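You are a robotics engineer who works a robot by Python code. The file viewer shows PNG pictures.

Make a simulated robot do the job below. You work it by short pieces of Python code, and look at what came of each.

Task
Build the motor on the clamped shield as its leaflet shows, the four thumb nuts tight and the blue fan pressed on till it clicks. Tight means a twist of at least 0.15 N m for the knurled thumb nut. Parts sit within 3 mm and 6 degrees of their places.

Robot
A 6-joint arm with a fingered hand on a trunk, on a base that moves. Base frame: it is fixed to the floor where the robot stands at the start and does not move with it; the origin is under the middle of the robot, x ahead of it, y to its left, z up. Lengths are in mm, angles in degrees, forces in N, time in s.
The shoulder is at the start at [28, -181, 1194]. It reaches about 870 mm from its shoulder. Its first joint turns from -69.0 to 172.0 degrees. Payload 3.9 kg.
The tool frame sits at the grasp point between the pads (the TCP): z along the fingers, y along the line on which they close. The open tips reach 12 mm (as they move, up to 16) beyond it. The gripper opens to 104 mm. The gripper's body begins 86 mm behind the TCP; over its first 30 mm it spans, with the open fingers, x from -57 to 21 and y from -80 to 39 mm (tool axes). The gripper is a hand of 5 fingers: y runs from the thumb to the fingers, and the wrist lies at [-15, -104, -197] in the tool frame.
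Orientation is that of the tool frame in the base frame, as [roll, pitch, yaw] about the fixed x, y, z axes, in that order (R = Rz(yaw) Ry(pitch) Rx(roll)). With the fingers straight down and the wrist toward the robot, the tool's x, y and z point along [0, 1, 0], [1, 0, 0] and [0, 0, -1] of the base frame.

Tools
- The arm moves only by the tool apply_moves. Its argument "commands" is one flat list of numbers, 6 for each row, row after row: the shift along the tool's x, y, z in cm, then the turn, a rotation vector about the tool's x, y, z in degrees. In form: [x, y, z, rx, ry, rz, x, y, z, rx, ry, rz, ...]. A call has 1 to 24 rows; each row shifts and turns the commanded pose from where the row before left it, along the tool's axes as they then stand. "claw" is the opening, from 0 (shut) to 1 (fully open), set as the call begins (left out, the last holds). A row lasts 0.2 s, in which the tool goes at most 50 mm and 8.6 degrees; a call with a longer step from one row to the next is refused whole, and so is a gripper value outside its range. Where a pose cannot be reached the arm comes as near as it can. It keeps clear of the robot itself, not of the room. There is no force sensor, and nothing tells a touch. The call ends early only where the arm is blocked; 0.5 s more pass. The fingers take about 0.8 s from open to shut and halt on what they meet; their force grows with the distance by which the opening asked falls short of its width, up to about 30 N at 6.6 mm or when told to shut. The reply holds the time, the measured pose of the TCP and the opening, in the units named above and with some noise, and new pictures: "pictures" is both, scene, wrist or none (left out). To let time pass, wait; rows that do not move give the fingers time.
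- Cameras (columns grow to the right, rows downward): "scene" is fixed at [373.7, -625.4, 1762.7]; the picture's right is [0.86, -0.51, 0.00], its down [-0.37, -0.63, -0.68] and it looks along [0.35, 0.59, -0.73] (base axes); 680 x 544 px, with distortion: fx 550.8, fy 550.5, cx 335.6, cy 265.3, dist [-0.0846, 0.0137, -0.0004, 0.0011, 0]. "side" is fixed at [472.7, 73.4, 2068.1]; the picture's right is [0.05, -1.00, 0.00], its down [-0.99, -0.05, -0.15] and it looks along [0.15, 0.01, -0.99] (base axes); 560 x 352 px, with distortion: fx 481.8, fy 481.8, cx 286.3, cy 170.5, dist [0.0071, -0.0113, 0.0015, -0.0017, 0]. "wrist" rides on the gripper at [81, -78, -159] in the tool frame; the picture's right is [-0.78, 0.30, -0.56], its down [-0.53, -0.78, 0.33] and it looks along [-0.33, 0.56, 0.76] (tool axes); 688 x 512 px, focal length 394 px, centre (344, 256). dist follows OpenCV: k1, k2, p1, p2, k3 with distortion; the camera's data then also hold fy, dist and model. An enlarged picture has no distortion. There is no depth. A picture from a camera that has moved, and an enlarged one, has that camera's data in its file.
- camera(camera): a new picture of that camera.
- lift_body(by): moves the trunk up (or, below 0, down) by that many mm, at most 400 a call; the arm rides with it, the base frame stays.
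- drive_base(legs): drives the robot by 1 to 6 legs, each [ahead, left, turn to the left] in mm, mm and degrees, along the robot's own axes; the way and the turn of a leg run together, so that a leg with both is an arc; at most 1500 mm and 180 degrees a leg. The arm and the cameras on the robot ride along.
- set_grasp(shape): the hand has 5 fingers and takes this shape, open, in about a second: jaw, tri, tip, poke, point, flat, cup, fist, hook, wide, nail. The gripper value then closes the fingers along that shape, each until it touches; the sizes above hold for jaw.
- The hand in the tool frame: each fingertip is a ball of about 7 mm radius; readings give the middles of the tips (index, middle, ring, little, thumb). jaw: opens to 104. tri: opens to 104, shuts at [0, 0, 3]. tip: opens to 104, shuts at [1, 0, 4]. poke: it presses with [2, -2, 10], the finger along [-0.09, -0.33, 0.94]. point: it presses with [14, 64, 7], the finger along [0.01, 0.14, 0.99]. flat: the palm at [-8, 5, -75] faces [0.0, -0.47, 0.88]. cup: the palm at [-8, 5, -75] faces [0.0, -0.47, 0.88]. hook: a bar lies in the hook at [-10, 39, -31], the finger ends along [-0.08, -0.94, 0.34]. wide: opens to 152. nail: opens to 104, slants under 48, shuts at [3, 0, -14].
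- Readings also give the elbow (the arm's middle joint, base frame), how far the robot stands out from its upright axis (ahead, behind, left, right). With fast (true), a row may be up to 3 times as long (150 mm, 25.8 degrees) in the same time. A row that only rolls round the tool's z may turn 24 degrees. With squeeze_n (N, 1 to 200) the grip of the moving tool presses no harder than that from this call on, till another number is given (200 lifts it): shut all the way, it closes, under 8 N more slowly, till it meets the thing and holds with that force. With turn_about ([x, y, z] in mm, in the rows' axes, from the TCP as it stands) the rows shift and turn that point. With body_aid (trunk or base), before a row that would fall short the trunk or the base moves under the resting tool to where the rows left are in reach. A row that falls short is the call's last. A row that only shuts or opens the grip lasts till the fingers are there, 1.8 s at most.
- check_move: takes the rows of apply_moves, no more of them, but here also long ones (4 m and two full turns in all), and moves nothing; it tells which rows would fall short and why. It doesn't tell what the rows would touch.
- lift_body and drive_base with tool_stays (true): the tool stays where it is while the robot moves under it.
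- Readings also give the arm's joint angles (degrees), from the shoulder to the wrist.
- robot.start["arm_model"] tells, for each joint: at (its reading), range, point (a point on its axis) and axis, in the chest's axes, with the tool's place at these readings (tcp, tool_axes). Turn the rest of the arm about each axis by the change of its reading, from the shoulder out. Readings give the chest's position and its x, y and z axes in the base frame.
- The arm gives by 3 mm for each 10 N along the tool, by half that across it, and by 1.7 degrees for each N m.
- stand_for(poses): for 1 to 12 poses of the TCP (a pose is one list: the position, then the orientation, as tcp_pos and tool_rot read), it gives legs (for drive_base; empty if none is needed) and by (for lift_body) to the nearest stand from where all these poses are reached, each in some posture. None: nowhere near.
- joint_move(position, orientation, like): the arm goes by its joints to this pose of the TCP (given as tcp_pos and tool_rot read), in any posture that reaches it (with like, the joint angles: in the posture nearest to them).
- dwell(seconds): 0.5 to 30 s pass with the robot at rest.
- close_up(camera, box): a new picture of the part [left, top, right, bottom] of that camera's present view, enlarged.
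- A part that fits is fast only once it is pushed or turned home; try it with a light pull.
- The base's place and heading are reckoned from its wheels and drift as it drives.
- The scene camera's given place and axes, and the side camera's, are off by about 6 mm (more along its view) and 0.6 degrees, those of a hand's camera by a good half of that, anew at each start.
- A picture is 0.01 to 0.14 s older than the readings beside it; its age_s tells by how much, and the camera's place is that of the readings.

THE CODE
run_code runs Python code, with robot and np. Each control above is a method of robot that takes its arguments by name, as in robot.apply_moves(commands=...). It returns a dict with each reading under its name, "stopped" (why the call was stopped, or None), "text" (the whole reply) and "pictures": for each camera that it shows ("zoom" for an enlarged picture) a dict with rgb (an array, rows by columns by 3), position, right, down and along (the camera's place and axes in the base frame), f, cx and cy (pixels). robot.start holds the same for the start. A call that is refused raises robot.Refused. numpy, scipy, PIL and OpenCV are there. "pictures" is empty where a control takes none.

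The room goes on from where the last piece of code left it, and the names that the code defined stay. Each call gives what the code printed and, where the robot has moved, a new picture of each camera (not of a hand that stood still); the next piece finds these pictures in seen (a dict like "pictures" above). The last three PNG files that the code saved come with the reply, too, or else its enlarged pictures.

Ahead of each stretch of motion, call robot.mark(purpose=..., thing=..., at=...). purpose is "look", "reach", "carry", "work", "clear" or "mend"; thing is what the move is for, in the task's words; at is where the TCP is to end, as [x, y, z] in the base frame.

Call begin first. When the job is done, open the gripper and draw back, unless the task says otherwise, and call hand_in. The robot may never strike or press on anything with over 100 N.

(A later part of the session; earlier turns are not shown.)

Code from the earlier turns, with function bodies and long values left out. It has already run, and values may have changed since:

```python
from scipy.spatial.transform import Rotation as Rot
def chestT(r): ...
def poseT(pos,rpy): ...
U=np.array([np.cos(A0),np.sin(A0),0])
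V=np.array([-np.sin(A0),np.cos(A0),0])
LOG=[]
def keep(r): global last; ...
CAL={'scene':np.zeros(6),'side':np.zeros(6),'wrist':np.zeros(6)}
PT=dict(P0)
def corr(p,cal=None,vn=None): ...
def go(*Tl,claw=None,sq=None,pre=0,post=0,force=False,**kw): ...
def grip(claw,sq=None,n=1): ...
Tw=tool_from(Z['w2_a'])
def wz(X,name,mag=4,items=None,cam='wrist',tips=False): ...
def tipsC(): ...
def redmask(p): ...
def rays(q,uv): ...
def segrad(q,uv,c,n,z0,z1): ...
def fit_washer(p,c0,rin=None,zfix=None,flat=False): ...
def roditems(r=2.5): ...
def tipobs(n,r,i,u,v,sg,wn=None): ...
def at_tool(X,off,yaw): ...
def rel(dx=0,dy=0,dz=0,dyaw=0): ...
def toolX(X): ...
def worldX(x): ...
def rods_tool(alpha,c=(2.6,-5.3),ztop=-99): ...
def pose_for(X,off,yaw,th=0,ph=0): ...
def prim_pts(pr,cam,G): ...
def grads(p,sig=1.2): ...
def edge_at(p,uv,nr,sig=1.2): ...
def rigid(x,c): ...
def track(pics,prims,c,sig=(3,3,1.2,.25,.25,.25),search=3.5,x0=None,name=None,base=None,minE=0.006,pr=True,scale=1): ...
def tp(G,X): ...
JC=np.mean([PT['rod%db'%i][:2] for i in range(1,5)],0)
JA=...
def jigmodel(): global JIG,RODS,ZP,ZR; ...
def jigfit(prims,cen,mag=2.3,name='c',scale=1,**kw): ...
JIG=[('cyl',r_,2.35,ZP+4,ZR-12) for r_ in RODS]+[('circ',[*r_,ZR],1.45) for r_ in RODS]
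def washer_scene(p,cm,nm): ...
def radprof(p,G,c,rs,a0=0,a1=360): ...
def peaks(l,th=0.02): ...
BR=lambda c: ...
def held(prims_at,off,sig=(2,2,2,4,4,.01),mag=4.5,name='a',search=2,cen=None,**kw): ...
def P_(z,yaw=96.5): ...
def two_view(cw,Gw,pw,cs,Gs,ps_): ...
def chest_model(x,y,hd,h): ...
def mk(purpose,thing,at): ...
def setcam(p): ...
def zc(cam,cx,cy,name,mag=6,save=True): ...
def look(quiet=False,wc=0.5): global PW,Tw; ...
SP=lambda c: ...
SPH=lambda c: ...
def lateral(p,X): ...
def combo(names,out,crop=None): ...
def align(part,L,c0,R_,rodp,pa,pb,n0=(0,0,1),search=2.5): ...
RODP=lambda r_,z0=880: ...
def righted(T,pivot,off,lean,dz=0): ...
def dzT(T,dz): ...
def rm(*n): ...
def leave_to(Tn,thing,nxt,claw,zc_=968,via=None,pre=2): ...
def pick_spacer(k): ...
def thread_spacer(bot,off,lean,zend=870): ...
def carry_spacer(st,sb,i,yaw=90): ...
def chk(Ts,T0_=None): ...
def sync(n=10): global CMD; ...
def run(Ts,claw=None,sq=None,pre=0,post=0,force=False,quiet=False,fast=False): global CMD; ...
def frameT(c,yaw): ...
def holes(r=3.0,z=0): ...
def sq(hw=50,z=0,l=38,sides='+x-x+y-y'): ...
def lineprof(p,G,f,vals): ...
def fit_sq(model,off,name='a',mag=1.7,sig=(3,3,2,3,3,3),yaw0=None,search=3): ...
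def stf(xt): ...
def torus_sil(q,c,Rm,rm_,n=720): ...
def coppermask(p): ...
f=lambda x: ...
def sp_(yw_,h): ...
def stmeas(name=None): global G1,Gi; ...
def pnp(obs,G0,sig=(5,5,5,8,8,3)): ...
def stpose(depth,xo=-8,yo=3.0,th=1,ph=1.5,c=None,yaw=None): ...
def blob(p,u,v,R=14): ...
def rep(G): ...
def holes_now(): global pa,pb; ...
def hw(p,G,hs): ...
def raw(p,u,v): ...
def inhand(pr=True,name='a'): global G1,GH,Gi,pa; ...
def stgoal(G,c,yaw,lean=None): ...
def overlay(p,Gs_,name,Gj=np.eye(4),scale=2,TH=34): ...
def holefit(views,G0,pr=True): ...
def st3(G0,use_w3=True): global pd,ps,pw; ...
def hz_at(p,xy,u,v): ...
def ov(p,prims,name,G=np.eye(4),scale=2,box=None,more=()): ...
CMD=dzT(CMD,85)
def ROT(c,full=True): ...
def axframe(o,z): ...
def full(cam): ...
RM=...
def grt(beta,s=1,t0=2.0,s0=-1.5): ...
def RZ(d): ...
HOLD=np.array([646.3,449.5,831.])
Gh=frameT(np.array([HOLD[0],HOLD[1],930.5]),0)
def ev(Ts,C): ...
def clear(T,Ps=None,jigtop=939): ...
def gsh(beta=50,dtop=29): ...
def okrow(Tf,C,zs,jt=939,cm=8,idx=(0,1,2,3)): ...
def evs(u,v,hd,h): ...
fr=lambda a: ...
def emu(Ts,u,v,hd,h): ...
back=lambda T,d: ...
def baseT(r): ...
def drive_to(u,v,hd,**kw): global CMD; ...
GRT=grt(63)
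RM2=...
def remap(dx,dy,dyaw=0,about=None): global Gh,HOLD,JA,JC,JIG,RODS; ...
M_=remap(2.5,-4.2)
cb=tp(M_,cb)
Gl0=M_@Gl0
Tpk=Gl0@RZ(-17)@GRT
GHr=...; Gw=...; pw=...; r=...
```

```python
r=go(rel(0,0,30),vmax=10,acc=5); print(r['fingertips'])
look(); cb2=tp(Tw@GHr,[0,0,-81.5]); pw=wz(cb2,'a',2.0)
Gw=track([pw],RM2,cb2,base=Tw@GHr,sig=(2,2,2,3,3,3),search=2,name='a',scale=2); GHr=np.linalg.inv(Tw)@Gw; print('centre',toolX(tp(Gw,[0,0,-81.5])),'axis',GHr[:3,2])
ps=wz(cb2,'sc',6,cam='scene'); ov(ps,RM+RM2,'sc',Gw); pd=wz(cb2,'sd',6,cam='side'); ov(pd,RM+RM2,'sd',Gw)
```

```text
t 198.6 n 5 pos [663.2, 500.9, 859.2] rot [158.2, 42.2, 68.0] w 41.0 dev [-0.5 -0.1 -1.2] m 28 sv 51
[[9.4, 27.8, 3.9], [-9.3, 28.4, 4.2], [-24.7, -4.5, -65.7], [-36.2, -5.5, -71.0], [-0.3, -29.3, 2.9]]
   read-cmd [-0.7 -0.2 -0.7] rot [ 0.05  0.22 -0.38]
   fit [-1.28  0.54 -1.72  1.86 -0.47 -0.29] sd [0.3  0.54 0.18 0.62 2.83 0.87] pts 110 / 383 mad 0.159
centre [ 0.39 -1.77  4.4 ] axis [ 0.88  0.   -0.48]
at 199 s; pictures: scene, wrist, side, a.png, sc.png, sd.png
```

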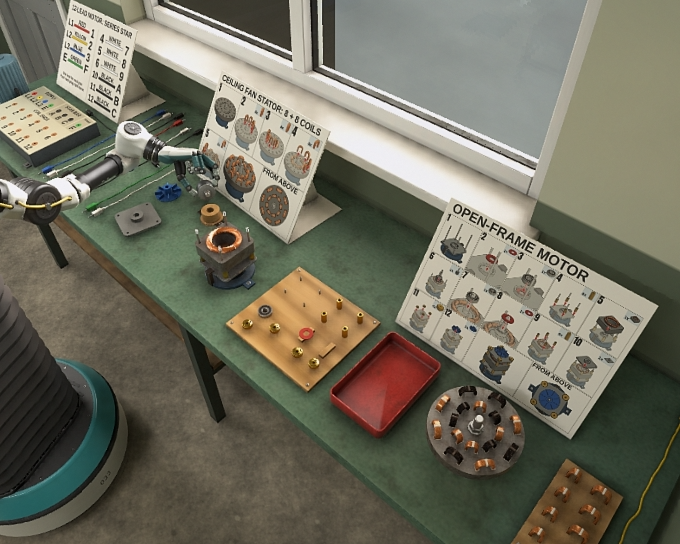

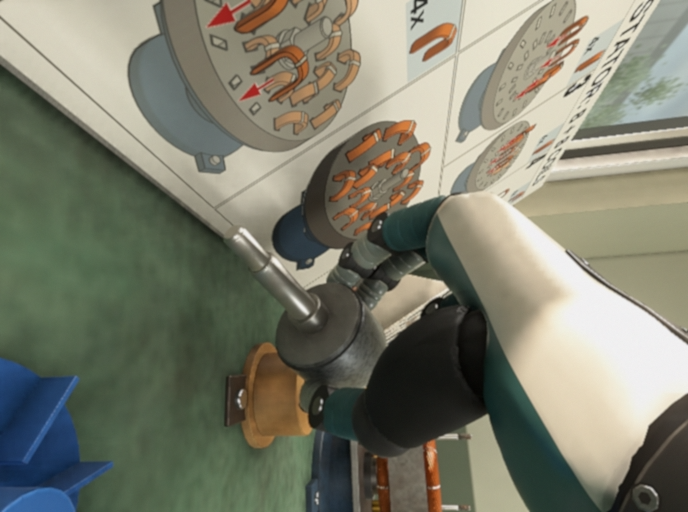

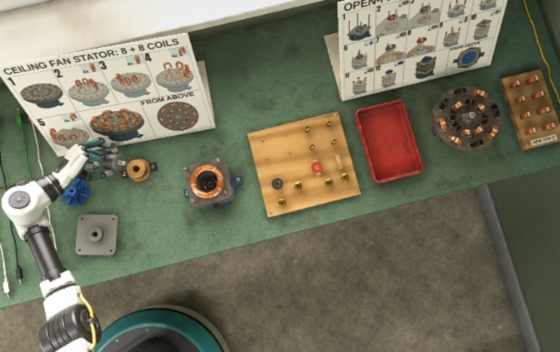

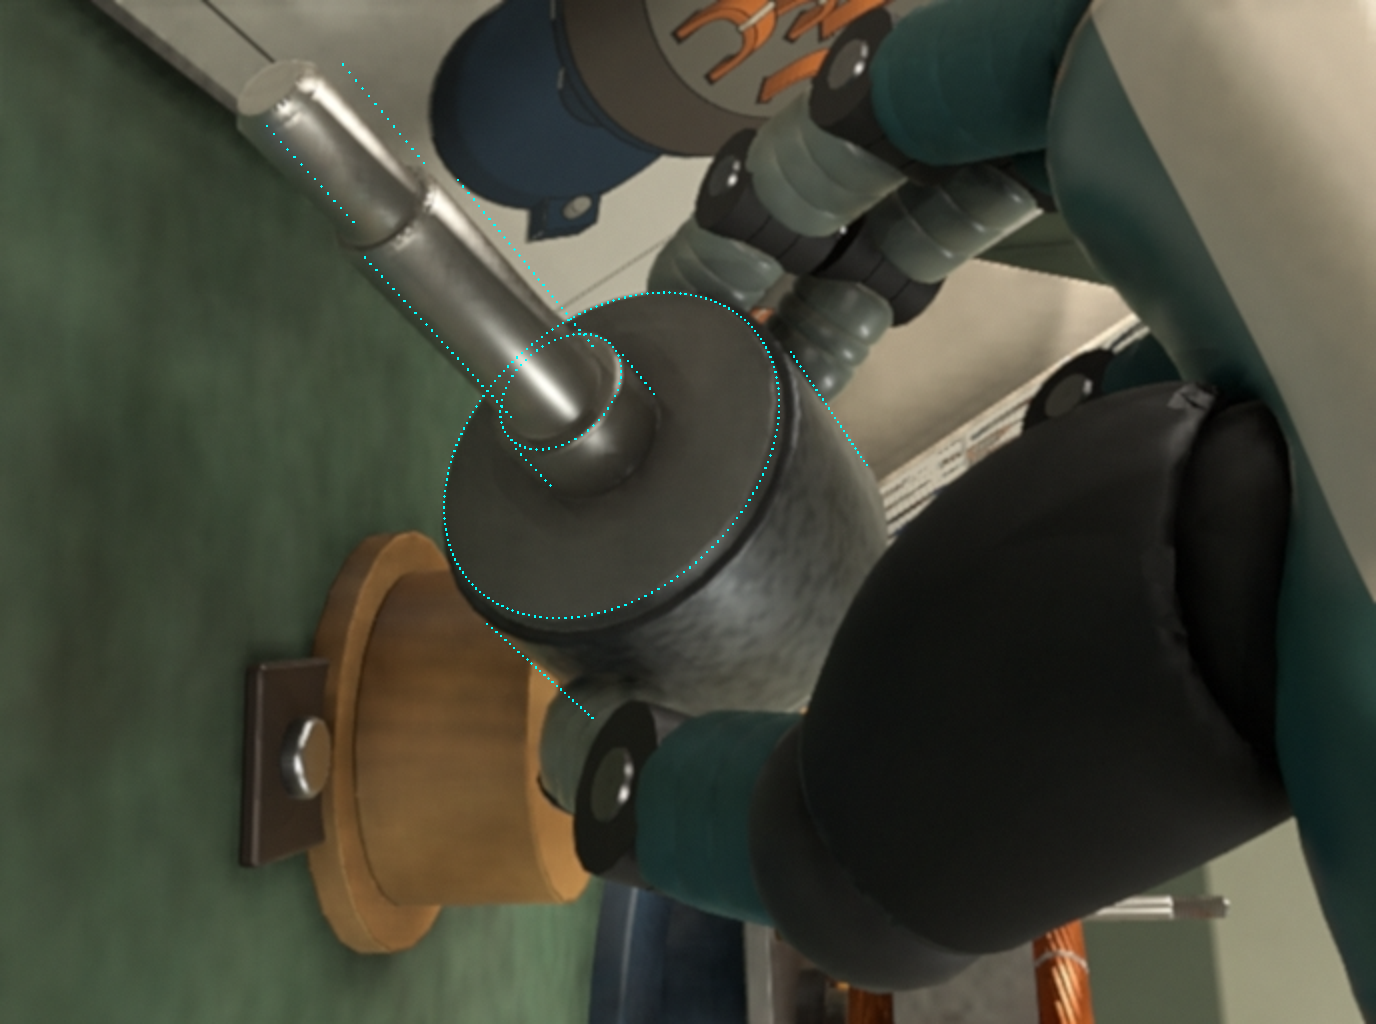

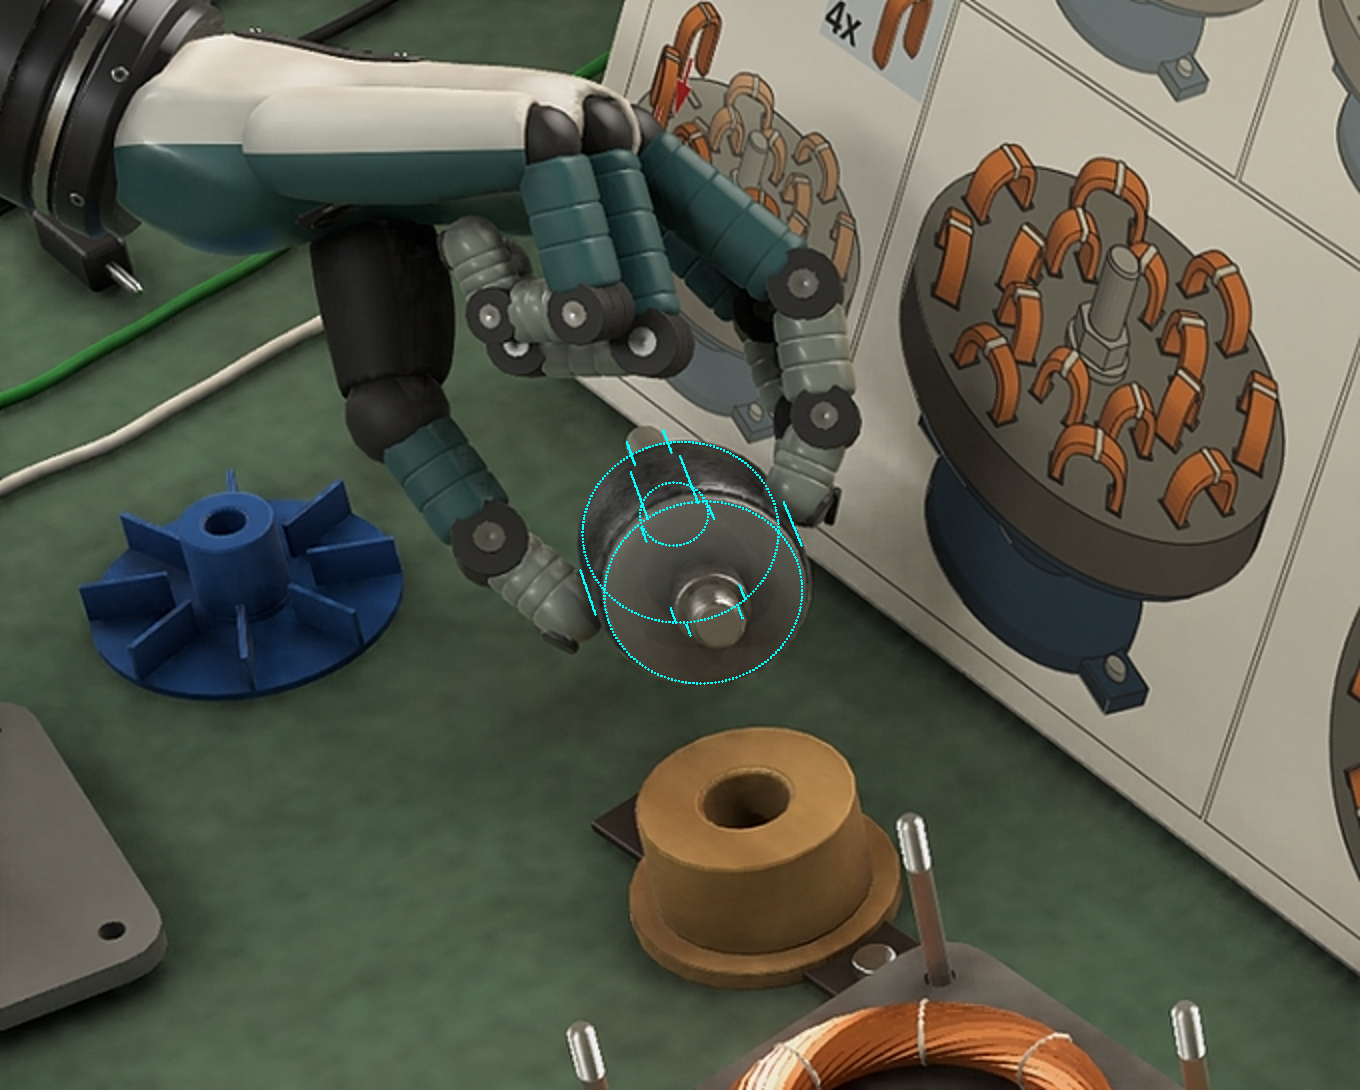

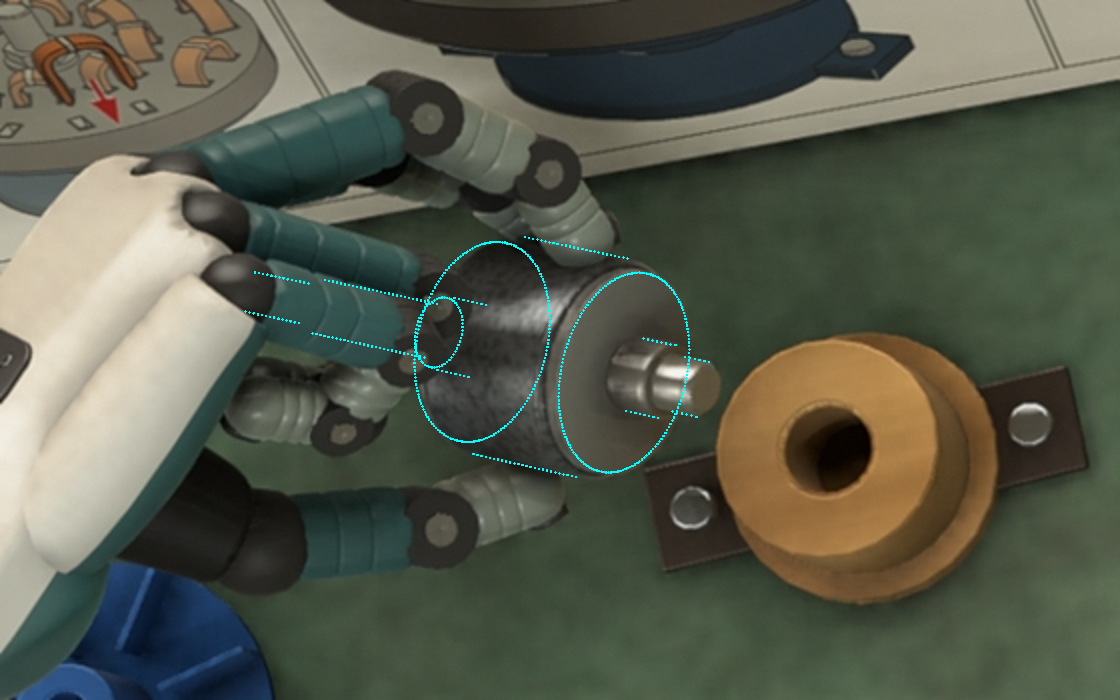

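```python
from scipy.spatial.transform import Slerp
def sweep(Ta,Tb,lift=(0,0,0),rmax=7.0,vmax=30,ramp=3):
    """one smooth turn-and-shift, bowed by lift at its middle"""
    ang=np.degrees(Rot.from_matrix(Tb[:3,:3]@Ta[:3,:3].T).magnitude()); L=np.linalg.norm(Tb[:3,3]-Ta[:3,3])+2*np.linalg.norm(lift)
    need=max(ang/rmax,L/vmax)
    for n in range(2,200):
        i=np.arange(n); v=np.minimum(np.minimum((i+0.7)/ramp,(n-i-0.3)/ramp),1)
        if v.sum()>=need: break
    s_=np.cumsum(v)/v.sum(); s_[-1]=1; sl=Slerp([0,1],Rot.from_matrix([Ta[:3,:3],Tb[:3,:3]])); out=[]
    for t in s_:
        T=np.eye(4); T[:3,:3]=sl(t).as_matrix(); T[:3,3]=Ta[:3,3]*(1-t)+Tb[:3,3]*t+np.array(lift)*4*t*(1-t); out.append(T)
    return out
a_t=np.array([0.887,-0.01,-0.46]); a_t/=np.linalg.norm(a_t); c_t=np.array([0.2,-1.2,4.2])
t_=np.array([-a_t[2],0,a_t[0]]); yv=-t_-(-t_@a_t)*a_t; yv/=np.linalg.norm(yv); GHr=np.eye(4); GHr[:3,:3]=np.c_[np.cross(yv,a_t),yv,a_t]; GHr[:3,3]=c_t+81.5*a_t
for gam in (105,120,135):
    Tov=dzT(Gh@RZ(gam)@np.linalg.inv(GHr),33)
    Ts=sweep(CMD,Tov,(0,0,22)); Q,m,sv,c=ev(Ts,chestT(last))
    print(gam+90,len(Ts),'clear',c.min(0).round(),'m',m.min().round(),'sv',sv.min().round(),'q2',Q[:,1].min().round(),'low end z',min(tp(T@GHr,[0,0,-121])[2] for T in Ts).round(),min(tp(T@GHr,[0,0,0])[2] for T in Ts).round(),chk(Ts)['text'].split('\n')[0], ev([dzT(Tov,-33)],chestT(last))[1:])
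```

```text
195 19 clear [44. 66. 37. 54.] m 25.0 sv 62.0 q2 5.0 low end z 842.0 838.0 every row is in reach (array([19.87]), array([76.72]), array([[ 11.2 ,  65.92, 108.57,  85.31]]))
210 19 clear [44. 47. 37. 54.] m 28.0 sv 63.0 q2 5.0 low end z 842.0 838.0 every row is in reach (array([26.23]), array([63.49]), array([[ 11.2 ,  47.34, 102.46,  95.53]]))
225 18 clear [44. 24. 37. 54.] m 28.0 sv 58.0 q2 5.0 low end z 842.0 838.0 every row is in reach (array([33.08]), array([47.19]), array([[ 11.2 ,  23.94,  88.3 , 106.61]]))
at 199 s; pictures: scene, wrist, side
```

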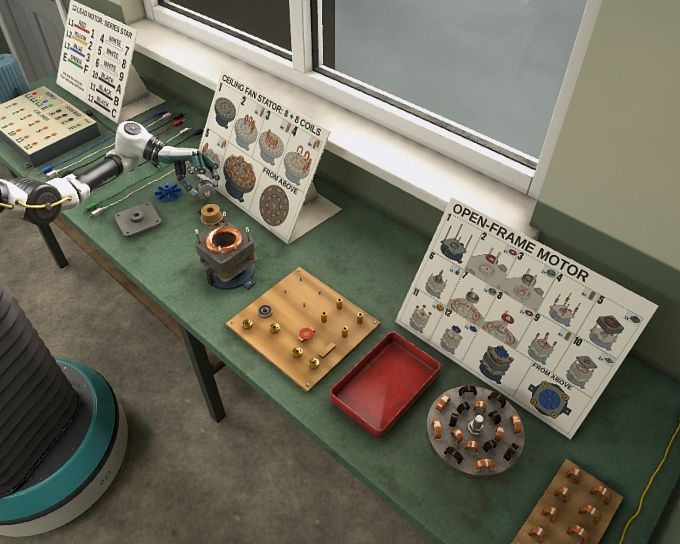

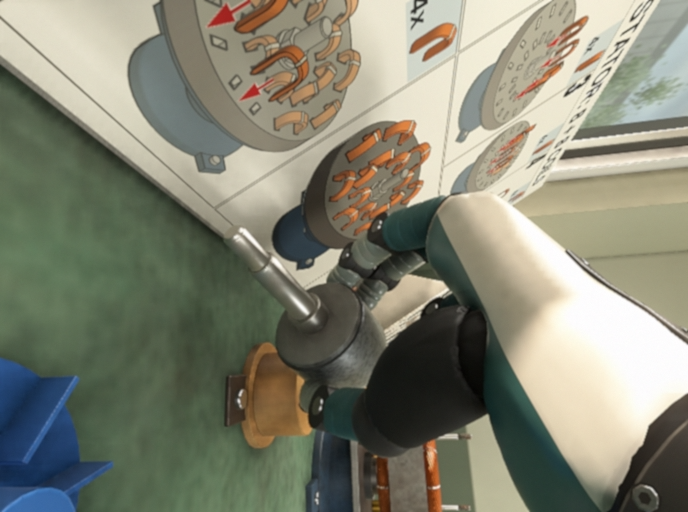

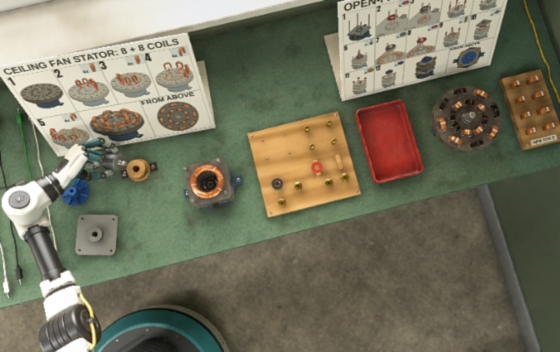

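```python
Tov=dzT(Gh@RZ(116)@np.linalg.inv(GHr),33)
mk('mend','rotor',Tov[:3,3]-[0,0,33])
r=run(sweep(CMD,Tov,(0,0,22))); print(r['fingertips'])
look(); Gp=Tw@GHr; cb2=tp(Gp,[0,0,-81.5])
HM=[('circ',[0,0,0],23.6),('circ',[0,0,0],9.5)]
RM3=[('cyl',[0,0],4.4,-17,-3,1.0),('cyl',[0,0],5.9,-50,-21,1.0),('cyl',[0,0],23.75,-94,-68,1.0),('arc',[0,0,-63.5],21.7,'f'),('cyl',[0,0],7.9,-62,-54,1.0),('cyl',[0,0],5.9,-119,-113,1.0)]
pw=wz(cb2,'a',2.0); ps=wz(cb2,'sc',6,cam='scene'); pd=wz(cb2,'sd',6,cam='side')
Gf=track([ps,pd],RM3,cb2,base=Gp,sig=(3,3,2,3,3,.1),search=3); print('short end',tp(Gf,[0,0,-121.5])-HOLD,'lean',np.degrees(Gf[:2,2]))
Hh_=frameT(HOLD+[0,0,.5],0)
for p,nm in ((pw,'a'),(ps,'sc'),(pd,'sd')): ov(p,RM3,nm,Gf,more=[(HM,Hh_,'yellow')])
```

```text
t 203.4 n 19 pos [643.7, 443.1, 882.4] rot [-178.4, -62.4, 24.4] w 39.2 dev [-2.2  0.6 -1.3] m 28 sv 63
[[8.0, 25.9, 4.5], [-8.8, 25.5, 3.0], [-24.6, -5.8, -55.2], [-35.9, -8.2, -61.9], [-1.3, -27.1, 2.4]]
   read-cmd [-1.4  0.5 -0.5] rot [ 0.1   0.18 -0.22]
   fit [-3.23  2.17  2.26 -1.58  0.39  0.  ] sd [0.26 0.75 0.78 1.6  0.52 0.1 ] pts 46 / 492 mad 0.398
short end [-4.34  1.39 13.01] lean [0.57 1.48]
at 203 s; pictures: scene, wrist, side, a.png, sc.png, sd.png
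```

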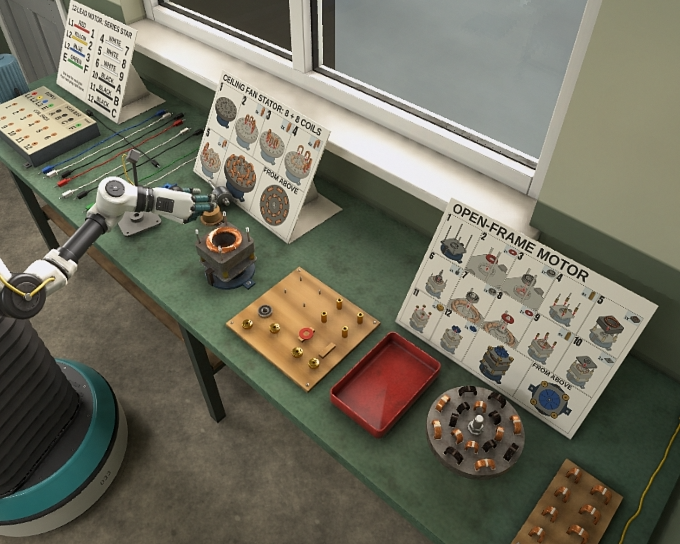

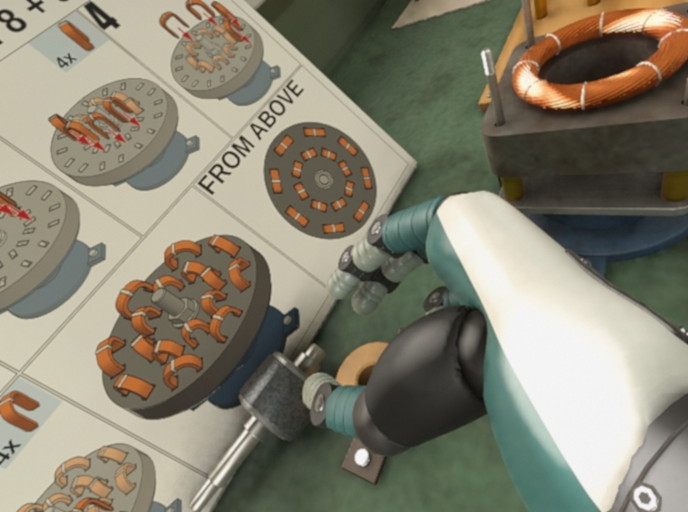

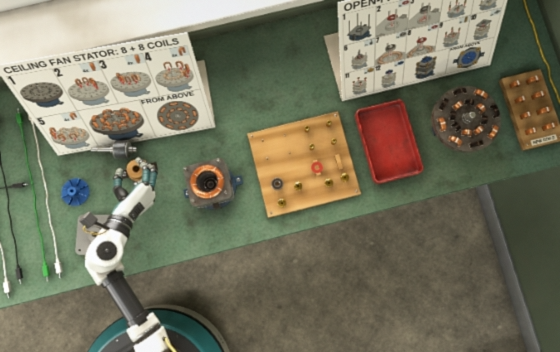

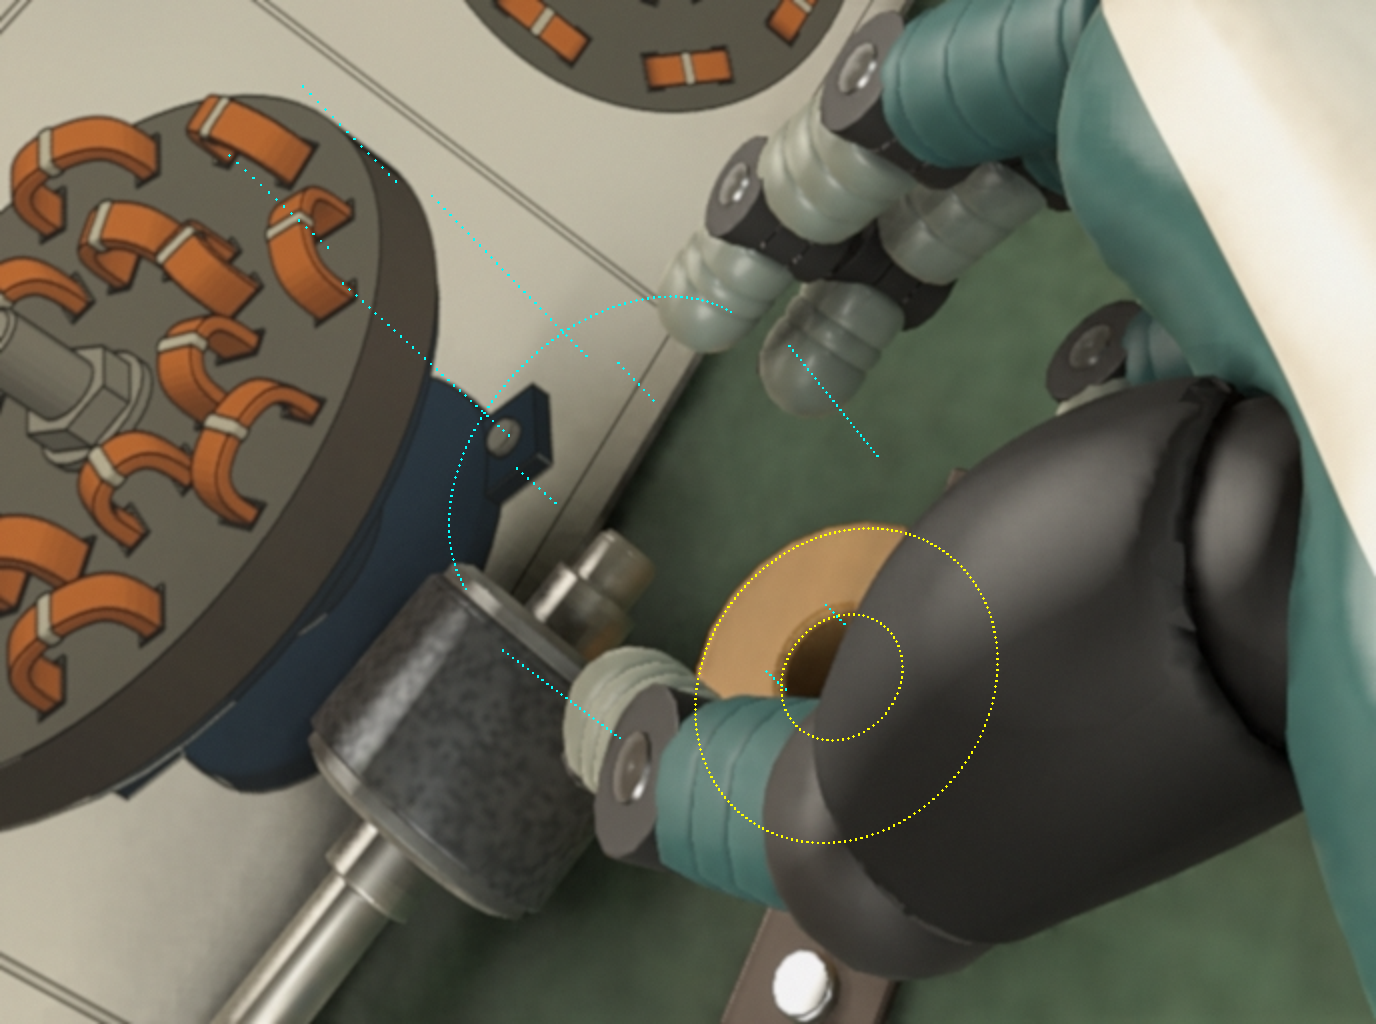

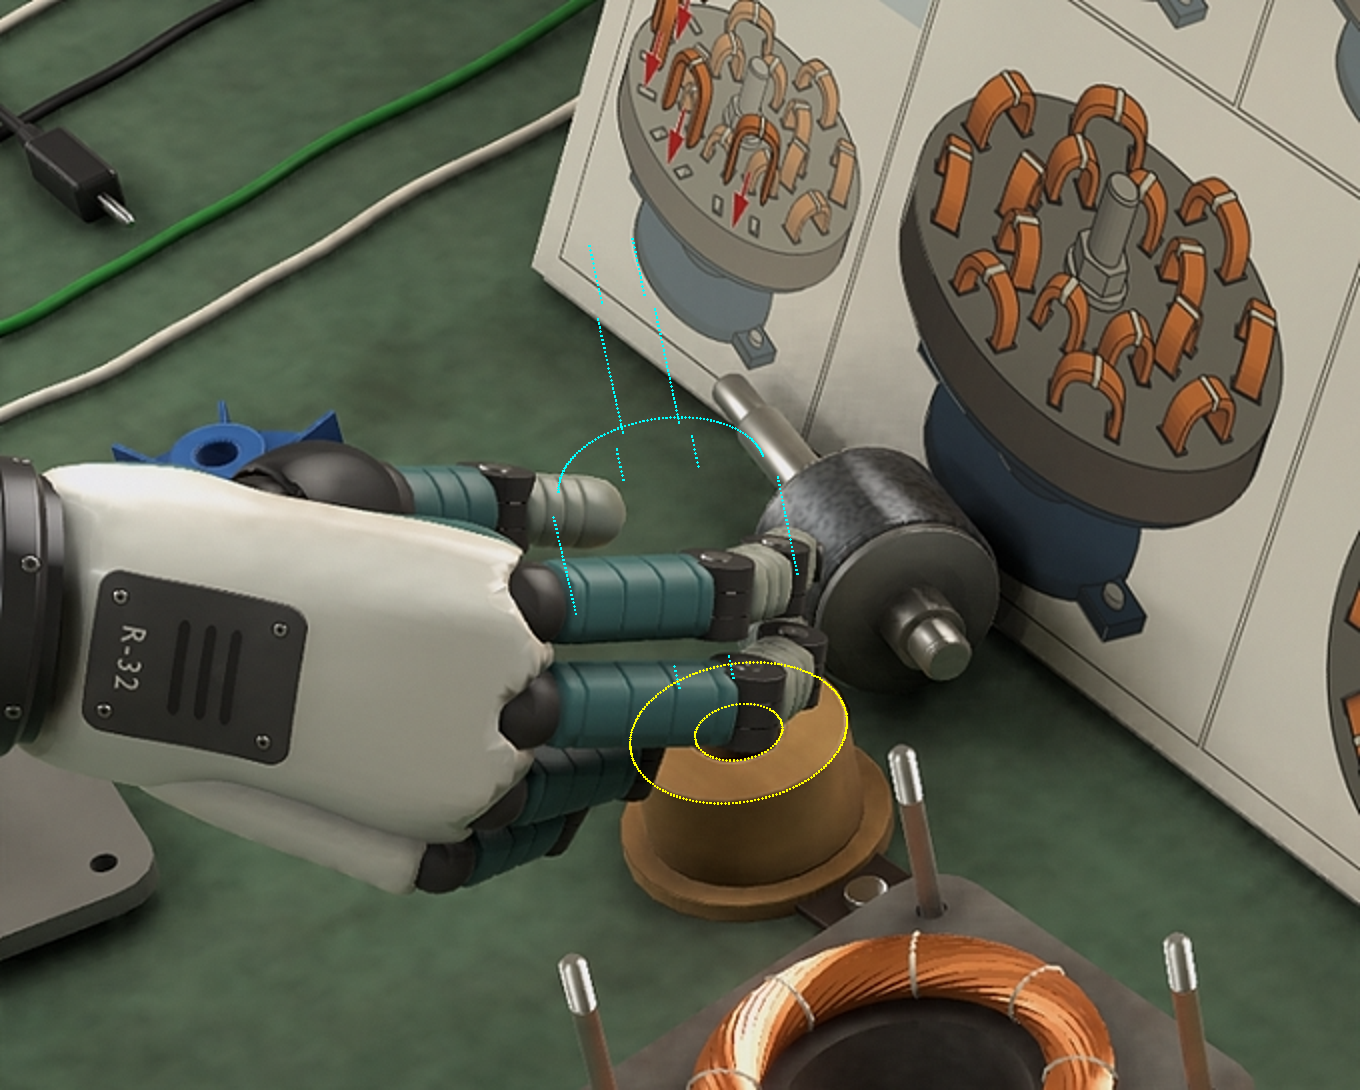

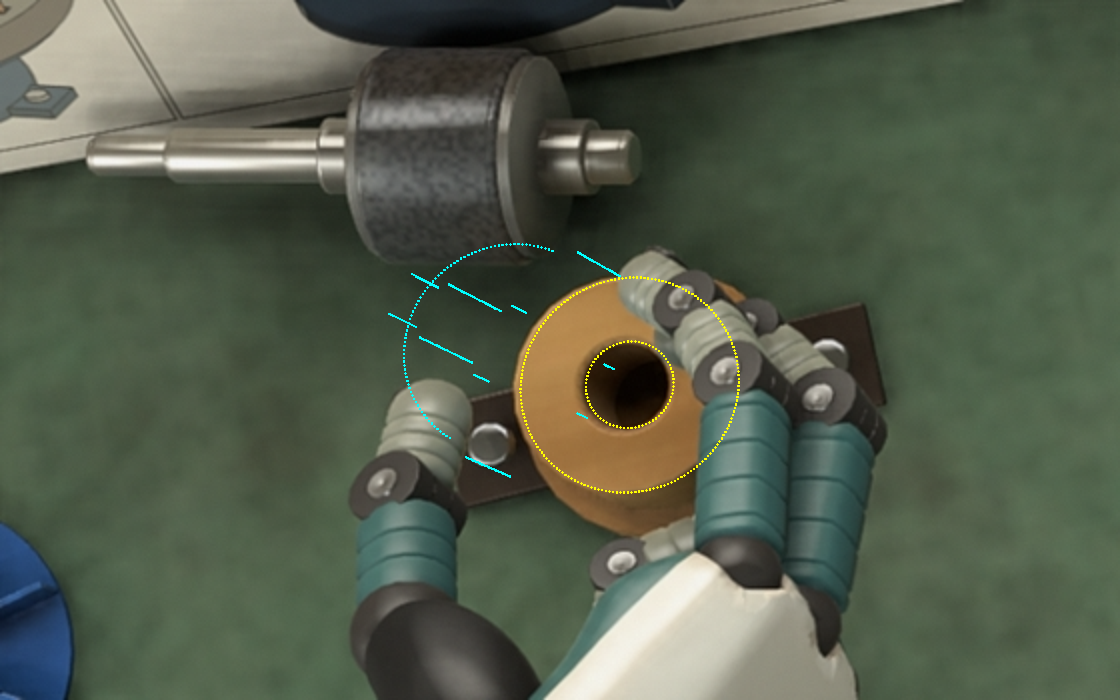

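```python
Ta=poseT([663.7,501,860.4],[158.2,42.2,68.0])
def leafd(P): 
    P=np.atleast_2d(P); u=P[:,:2]@U[:2]; v=P[:,:2]@V[:2]; return (818+(v-119)*0.076+(P[:,2]-801)*0.515-u)/np.hypot(1,0.515)
for T in sweep(Ta,Tov,(0,0,22))[::2]:
    G=T@GHr; print('tip',G[:3,3].round(0),'leaflet gap',leafd(G[:3,3]).round(0),'short end',(tp(G,[0,0,-121])-HOLD).round(0),'g in tool',(-T[2,:3]).round(2))
for r_ in LOG:
    if r_.get('shape') in ('tri','nail') and 0.5<r_['gripper_width']<45: print(r_['time'],r_['shape'],r_['gripper_width'],[r_['fingertips'][i] for i in (0,1,4)])
```

```text
tip [679. 575. 838.] leaflet gap [35.] short end [ 6. 15. 38.] g in tool [ 0.65 -0.28  0.7 ]
tip [682. 571. 859.] leaflet gap [43.] short end [ 3.  9. 40.] g in tool [ 0.52 -0.34  0.79]
tip [684. 564. 887.] leaflet gap [55.] short end [-1.  4. 41.] g in tool [ 0.31 -0.38  0.87]
tip [684. 552. 912.] leaflet gap [69.] short end [-4.  0. 40.] g in tool [ 0.08 -0.4   0.91]
tip [682. 537. 933.] leaflet gap [83.] short end [-5. -2. 37.] g in tool [-0.14 -0.38  0.91]
tip [678. 519. 950.] leaflet gap [98.] short end [-5. -3. 32.] g in tool [-0.36 -0.33  0.87]
tip [671. 499. 962.] leaflet gap [113.] short end [-5. -2. 27.] g in tool [-0.56 -0.26  0.79]
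tip [663. 477. 967.] leaflet gap [127.] short end [-3. -2. 21.] g in tool [-0.73 -0.15  0.67]
tip [653. 455. 966.] leaflet gap [139.] short end [-1. -0. 14.] g in tool [-0.85 -0.04  0.53]
tip [649. 445. 964.] leaflet gap [144.] short end [ 0.  0. 12.] g in tool [-0.89  0.01  0.46]
16.9 tri 44.4 [[8.2, 29.3, 4.2], [-9.1, 28.8, 4.0], [0.3, -29.4, 3.0]]
18.5 tri 25.7 [[9.4, 18.1, 3.6], [-9.8, 16.6, 3.6], [-0.1, -20.5, 2.7]]
33.9 nail 42.3 [[0.7, 27.6, -14.8], [-9.1, -4.5, -47.0], [1.6, -28.7, -15.4]]
35.3 nail 42.3 [[0.7, 27.6, -14.8], [-9.1, -4.5, -47.0], [1.6, -28.7, -15.4]]
35.7 nail 42.3 [[0.7, 27.6, -14.8], [-9.1, -4.5, -47.0], [1.6, -28.7, -15.4]]
37.7 nail 24.6 [[3.1, 13.9, -14.3], [-9.1, -3.5, -51.6], [1.5, -25.8, -14.7]]
39.1 nail 23.8 [[3.1, 13.9, -14.3], [-9.0, -3.2, -56.9], [1.8, -24.5, -15.3]]
42.8 nail 23.9 [[3.1, 13.9, -14.3], [-9.0, -3.2, -56.9], [0.9, -24.9, -14.9]]
44.7 nail 23.9 [[3.1, 13.9, -14.3], [-9.0, -3.2, -56.9], [0.9, -24.9, -14.9]]
46.0 nail 23.9 [[3.1, 13.9, -14.3], [-9.0, -3.2, -56.9], [0.9, -24.9, -14.9]]
46.6 nail 23.9 [[3.1, 13.9, -14.3], [-9.0, -3.2, -56.9], [0.9, -24.9, -14.9]]
48.0 nail 41.9 [[0.7, 28.4, -14.3], [-8.9, -4.1, -47.5], [0.6, -29.4, -14.3]]
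50.6 nail 41.9 [[0.7, 28.4, -14.3], [-8.9, -4.1, -47.5], [0.6, -29.4, -14.3]]
53.0 tri 42.7 [[8.0, 26.9, 4.4], [-9.1, 27.0, 4.3], [-0.2, -27.7, 3.2]]
54.2 tri 39.1 [[9.4, 26.5, 3.6], [-9.1, 27.0, 4.3], [-0.2, -27.7, 3.2]]
55.4 tri 23.8 [[8.3, 18.5, 4.0], [-9.1, 18.5, 3.9], [0.0, -21.5, 2.5]]
56.6 tri 23.9 [[7.9, 17.9, 4.6], [-8.2, 19.0, 3.9], [0.0, -21.5, 2.5]]
59.9 tri 23.9 [[7.9, 17.9, 4.6], [-8.2, 19.0, 3.9], [0.0, -21.5, 2.5]]
61.0 tri 23.9 [[7.9, 17.9, 4.6], [-8.2, 19.0, 3.9], [1.2, -22.0, 2.4]]
61.4 tri 23.9 [[7.9, 17.9, 4.6], [-8.2, 19.0, 3.9], [1.2, -22.0, 2.4]]
62.9 tri 37.9 [[8.4, 26.5, 3.6], [-8.5, 28.3, 4.2], [-0.2, -27.5, 3.9]]
65.6 tri 24.9 [[8.7, 19.5, 3.8], [-8.3, 19.0, 3.0], [0.4, -21.2, 3.6]]
66.6 tri 24.9 [[8.7, 19.5, 3.8], [-8.3, 19.0, 3.0], [0.4, -21.2, 3.6]]
68.2 tri 6.7 [[8.6, 6.7, 4.2], [-8.9, 9.9, 3.6], [-0.2, -11.9, 2.6]]
70.5 tri 6.2 [[7.9, 8.1, 4.1], [-8.7, 8.8, 4.1], [0.5, -11.3, 2.6]]
72.7 tri 5.7 [[7.9, 8.1, 4.1], [-9.0, 10.5, 3.7], [-1.0, -10.4, 2.9]]
76.1 tri 25.4 [[8.5, 19.5, 4.4], [-8.6, 20.5, 3.5], [-0.6, -21.5, 2.3]]
77.1 tri 25.4 [[8.5, 19.5, 4.4], [-8.6, 20.5, 3.5], [-0.6, -21.5, 2.3]]
78.5 tri 4.3 [[8.5, 6.0, 4.1], [-9.3, 8.7, 3.5], [-0.7, -12.0, 2.9]]
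80.9 tri 5.4 [[8.5, 6.0, 4.1], [-9.3, 8.7, 3.5], [0.1, -12.1, 1.3]]
83.0 tri 3.7 [[8.5, 6.0, 4.1], [-9.3, 8.7, 3.5], [1.2, -11.1, 2.6]]
87.0 tri 25.6 [[8.0, 20.0, 4.5], [-8.0, 20.0, 3.7], [0.0, -20.5, 3.1]]
88.8 tri 25.6 [[8.0, 20.0, 4.5], [-8.0, 20.0, 3.7], [0.0, -20.5, 3.1]]
90.2 tri 3.3 [[8.9, 7.3, 5.2], [-9.1, 7.8, 4.0], [0.4, -11.5, 3.1]]
93.2 tri 4.7 [[9.3, 6.8, 5.1], [-9.4, 9.0, 2.9], [0.4, -11.5, 3.1]]
95.3 tri 4.6 [[9.3, 6.8, 5.1], [-7.3, 9.0, 2.7], [0.0, -10.6, 2.5]]
99.3 tri 26.7 [[8.8, 20.3, 3.5], [-7.9, 19.9, 3.9], [-0.6, -21.1, 2.9]]
100.6 tri 26.7 [[8.8, 20.3, 3.5], [-7.9, 19.9, 3.9], [-0.6, -21.1, 2.9]]
102.4 tri 3.2 [[8.7, 7.3, 4.6], [-8.5, 9.0, 3.8], [-0.1, -10.4, 3.0]]
105.9 tri 2.5 [[8.7, 7.3, 4.6], [-8.5, 9.0, 3.8], [-0.5, -10.8, 2.5]]
107.7 tri 4.3 [[9.6, 7.1, 3.1], [-8.5, 9.0, 3.8], [0.0, -11.2, 2.4]]
109.9 tri 3.2 [[9.2, 7.3, 3.7], [-8.5, 9.0, 3.8], [-0.5, -12.2, 2.5]]
114.1 tri 26.4 [[9.4, 20.2, 3.7], [-9.3, 20.4, 3.9], [-0.3, -20.6, 2.8]]
180.0 tri 28.7 [[8.7, 23.5, 4.3], [-9.2, 23.0, 3.7], [0.5, -23.7, 2.3]]
181.2 tri 28.7 [[8.7, 23.5, 4.3], [-9.2, 23.0, 3.7], [0.5, -23.7, 2.3]]
182.8 tri 2.9 [[10.0, 5.0, 4.3], [-9.0, 8.2, 3.7], [0.5, -11.4, 2.5]]
196.3 tri 40.7 [[9.0, 28.7, 3.9], [-8.8, 28.8, 3.8], [0.2, -27.0, 3.7]]
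198.6 tri 41.0 [[9.4, 27.8, 3.9], [-9.3, 28.4, 4.2], [-0.3, -29.3, 2.9]]
203.4 tri 39.2 [[8.0, 25.9, 4.5], [-8.8, 25.5, 3.0], [-1.3, -27.1, 2.4]]
at 203 s; pictures: none, as the robot has not moved
```

```python
cz=np.array([692,490,825.])
pw=wz(cz,'a',2.0); ps=wz(cz,'sc',6,cam='scene'); pd=wz(cz,'sd',6,cam='side')
qd=corr(pd,None,{}); qs_=corr(ps,None,{})
a_=np.array([np.cos(np.radians(88)),np.sin(np.radians(88)),0]); Gl=axframe(np.array([694,480,824.8])+81.5*a_,a_)
RM4=[('cyl',[0,0],4.4,-17,-3,1.0),('cyl',[0,0],5.9,-50,-21,1.0),('cyl',[0,0],23.75,-94,-68,1.0),('circ',[0,0,-99.5],21.5),('cyl',[0,0],7.9,-62,-54,1.0),('cyl',[0,0],7.9,-110,-102,1.0),('cyl',[0,0],5.9,-119,-113,1.0)]
for p,nm in ((pw,'a'),(ps,'sc'),(pd,'sd')): ov(p,RM4,nm,Gl)
```

```text
at 203 s; pictures: a.png, sc.png, sd.png
```

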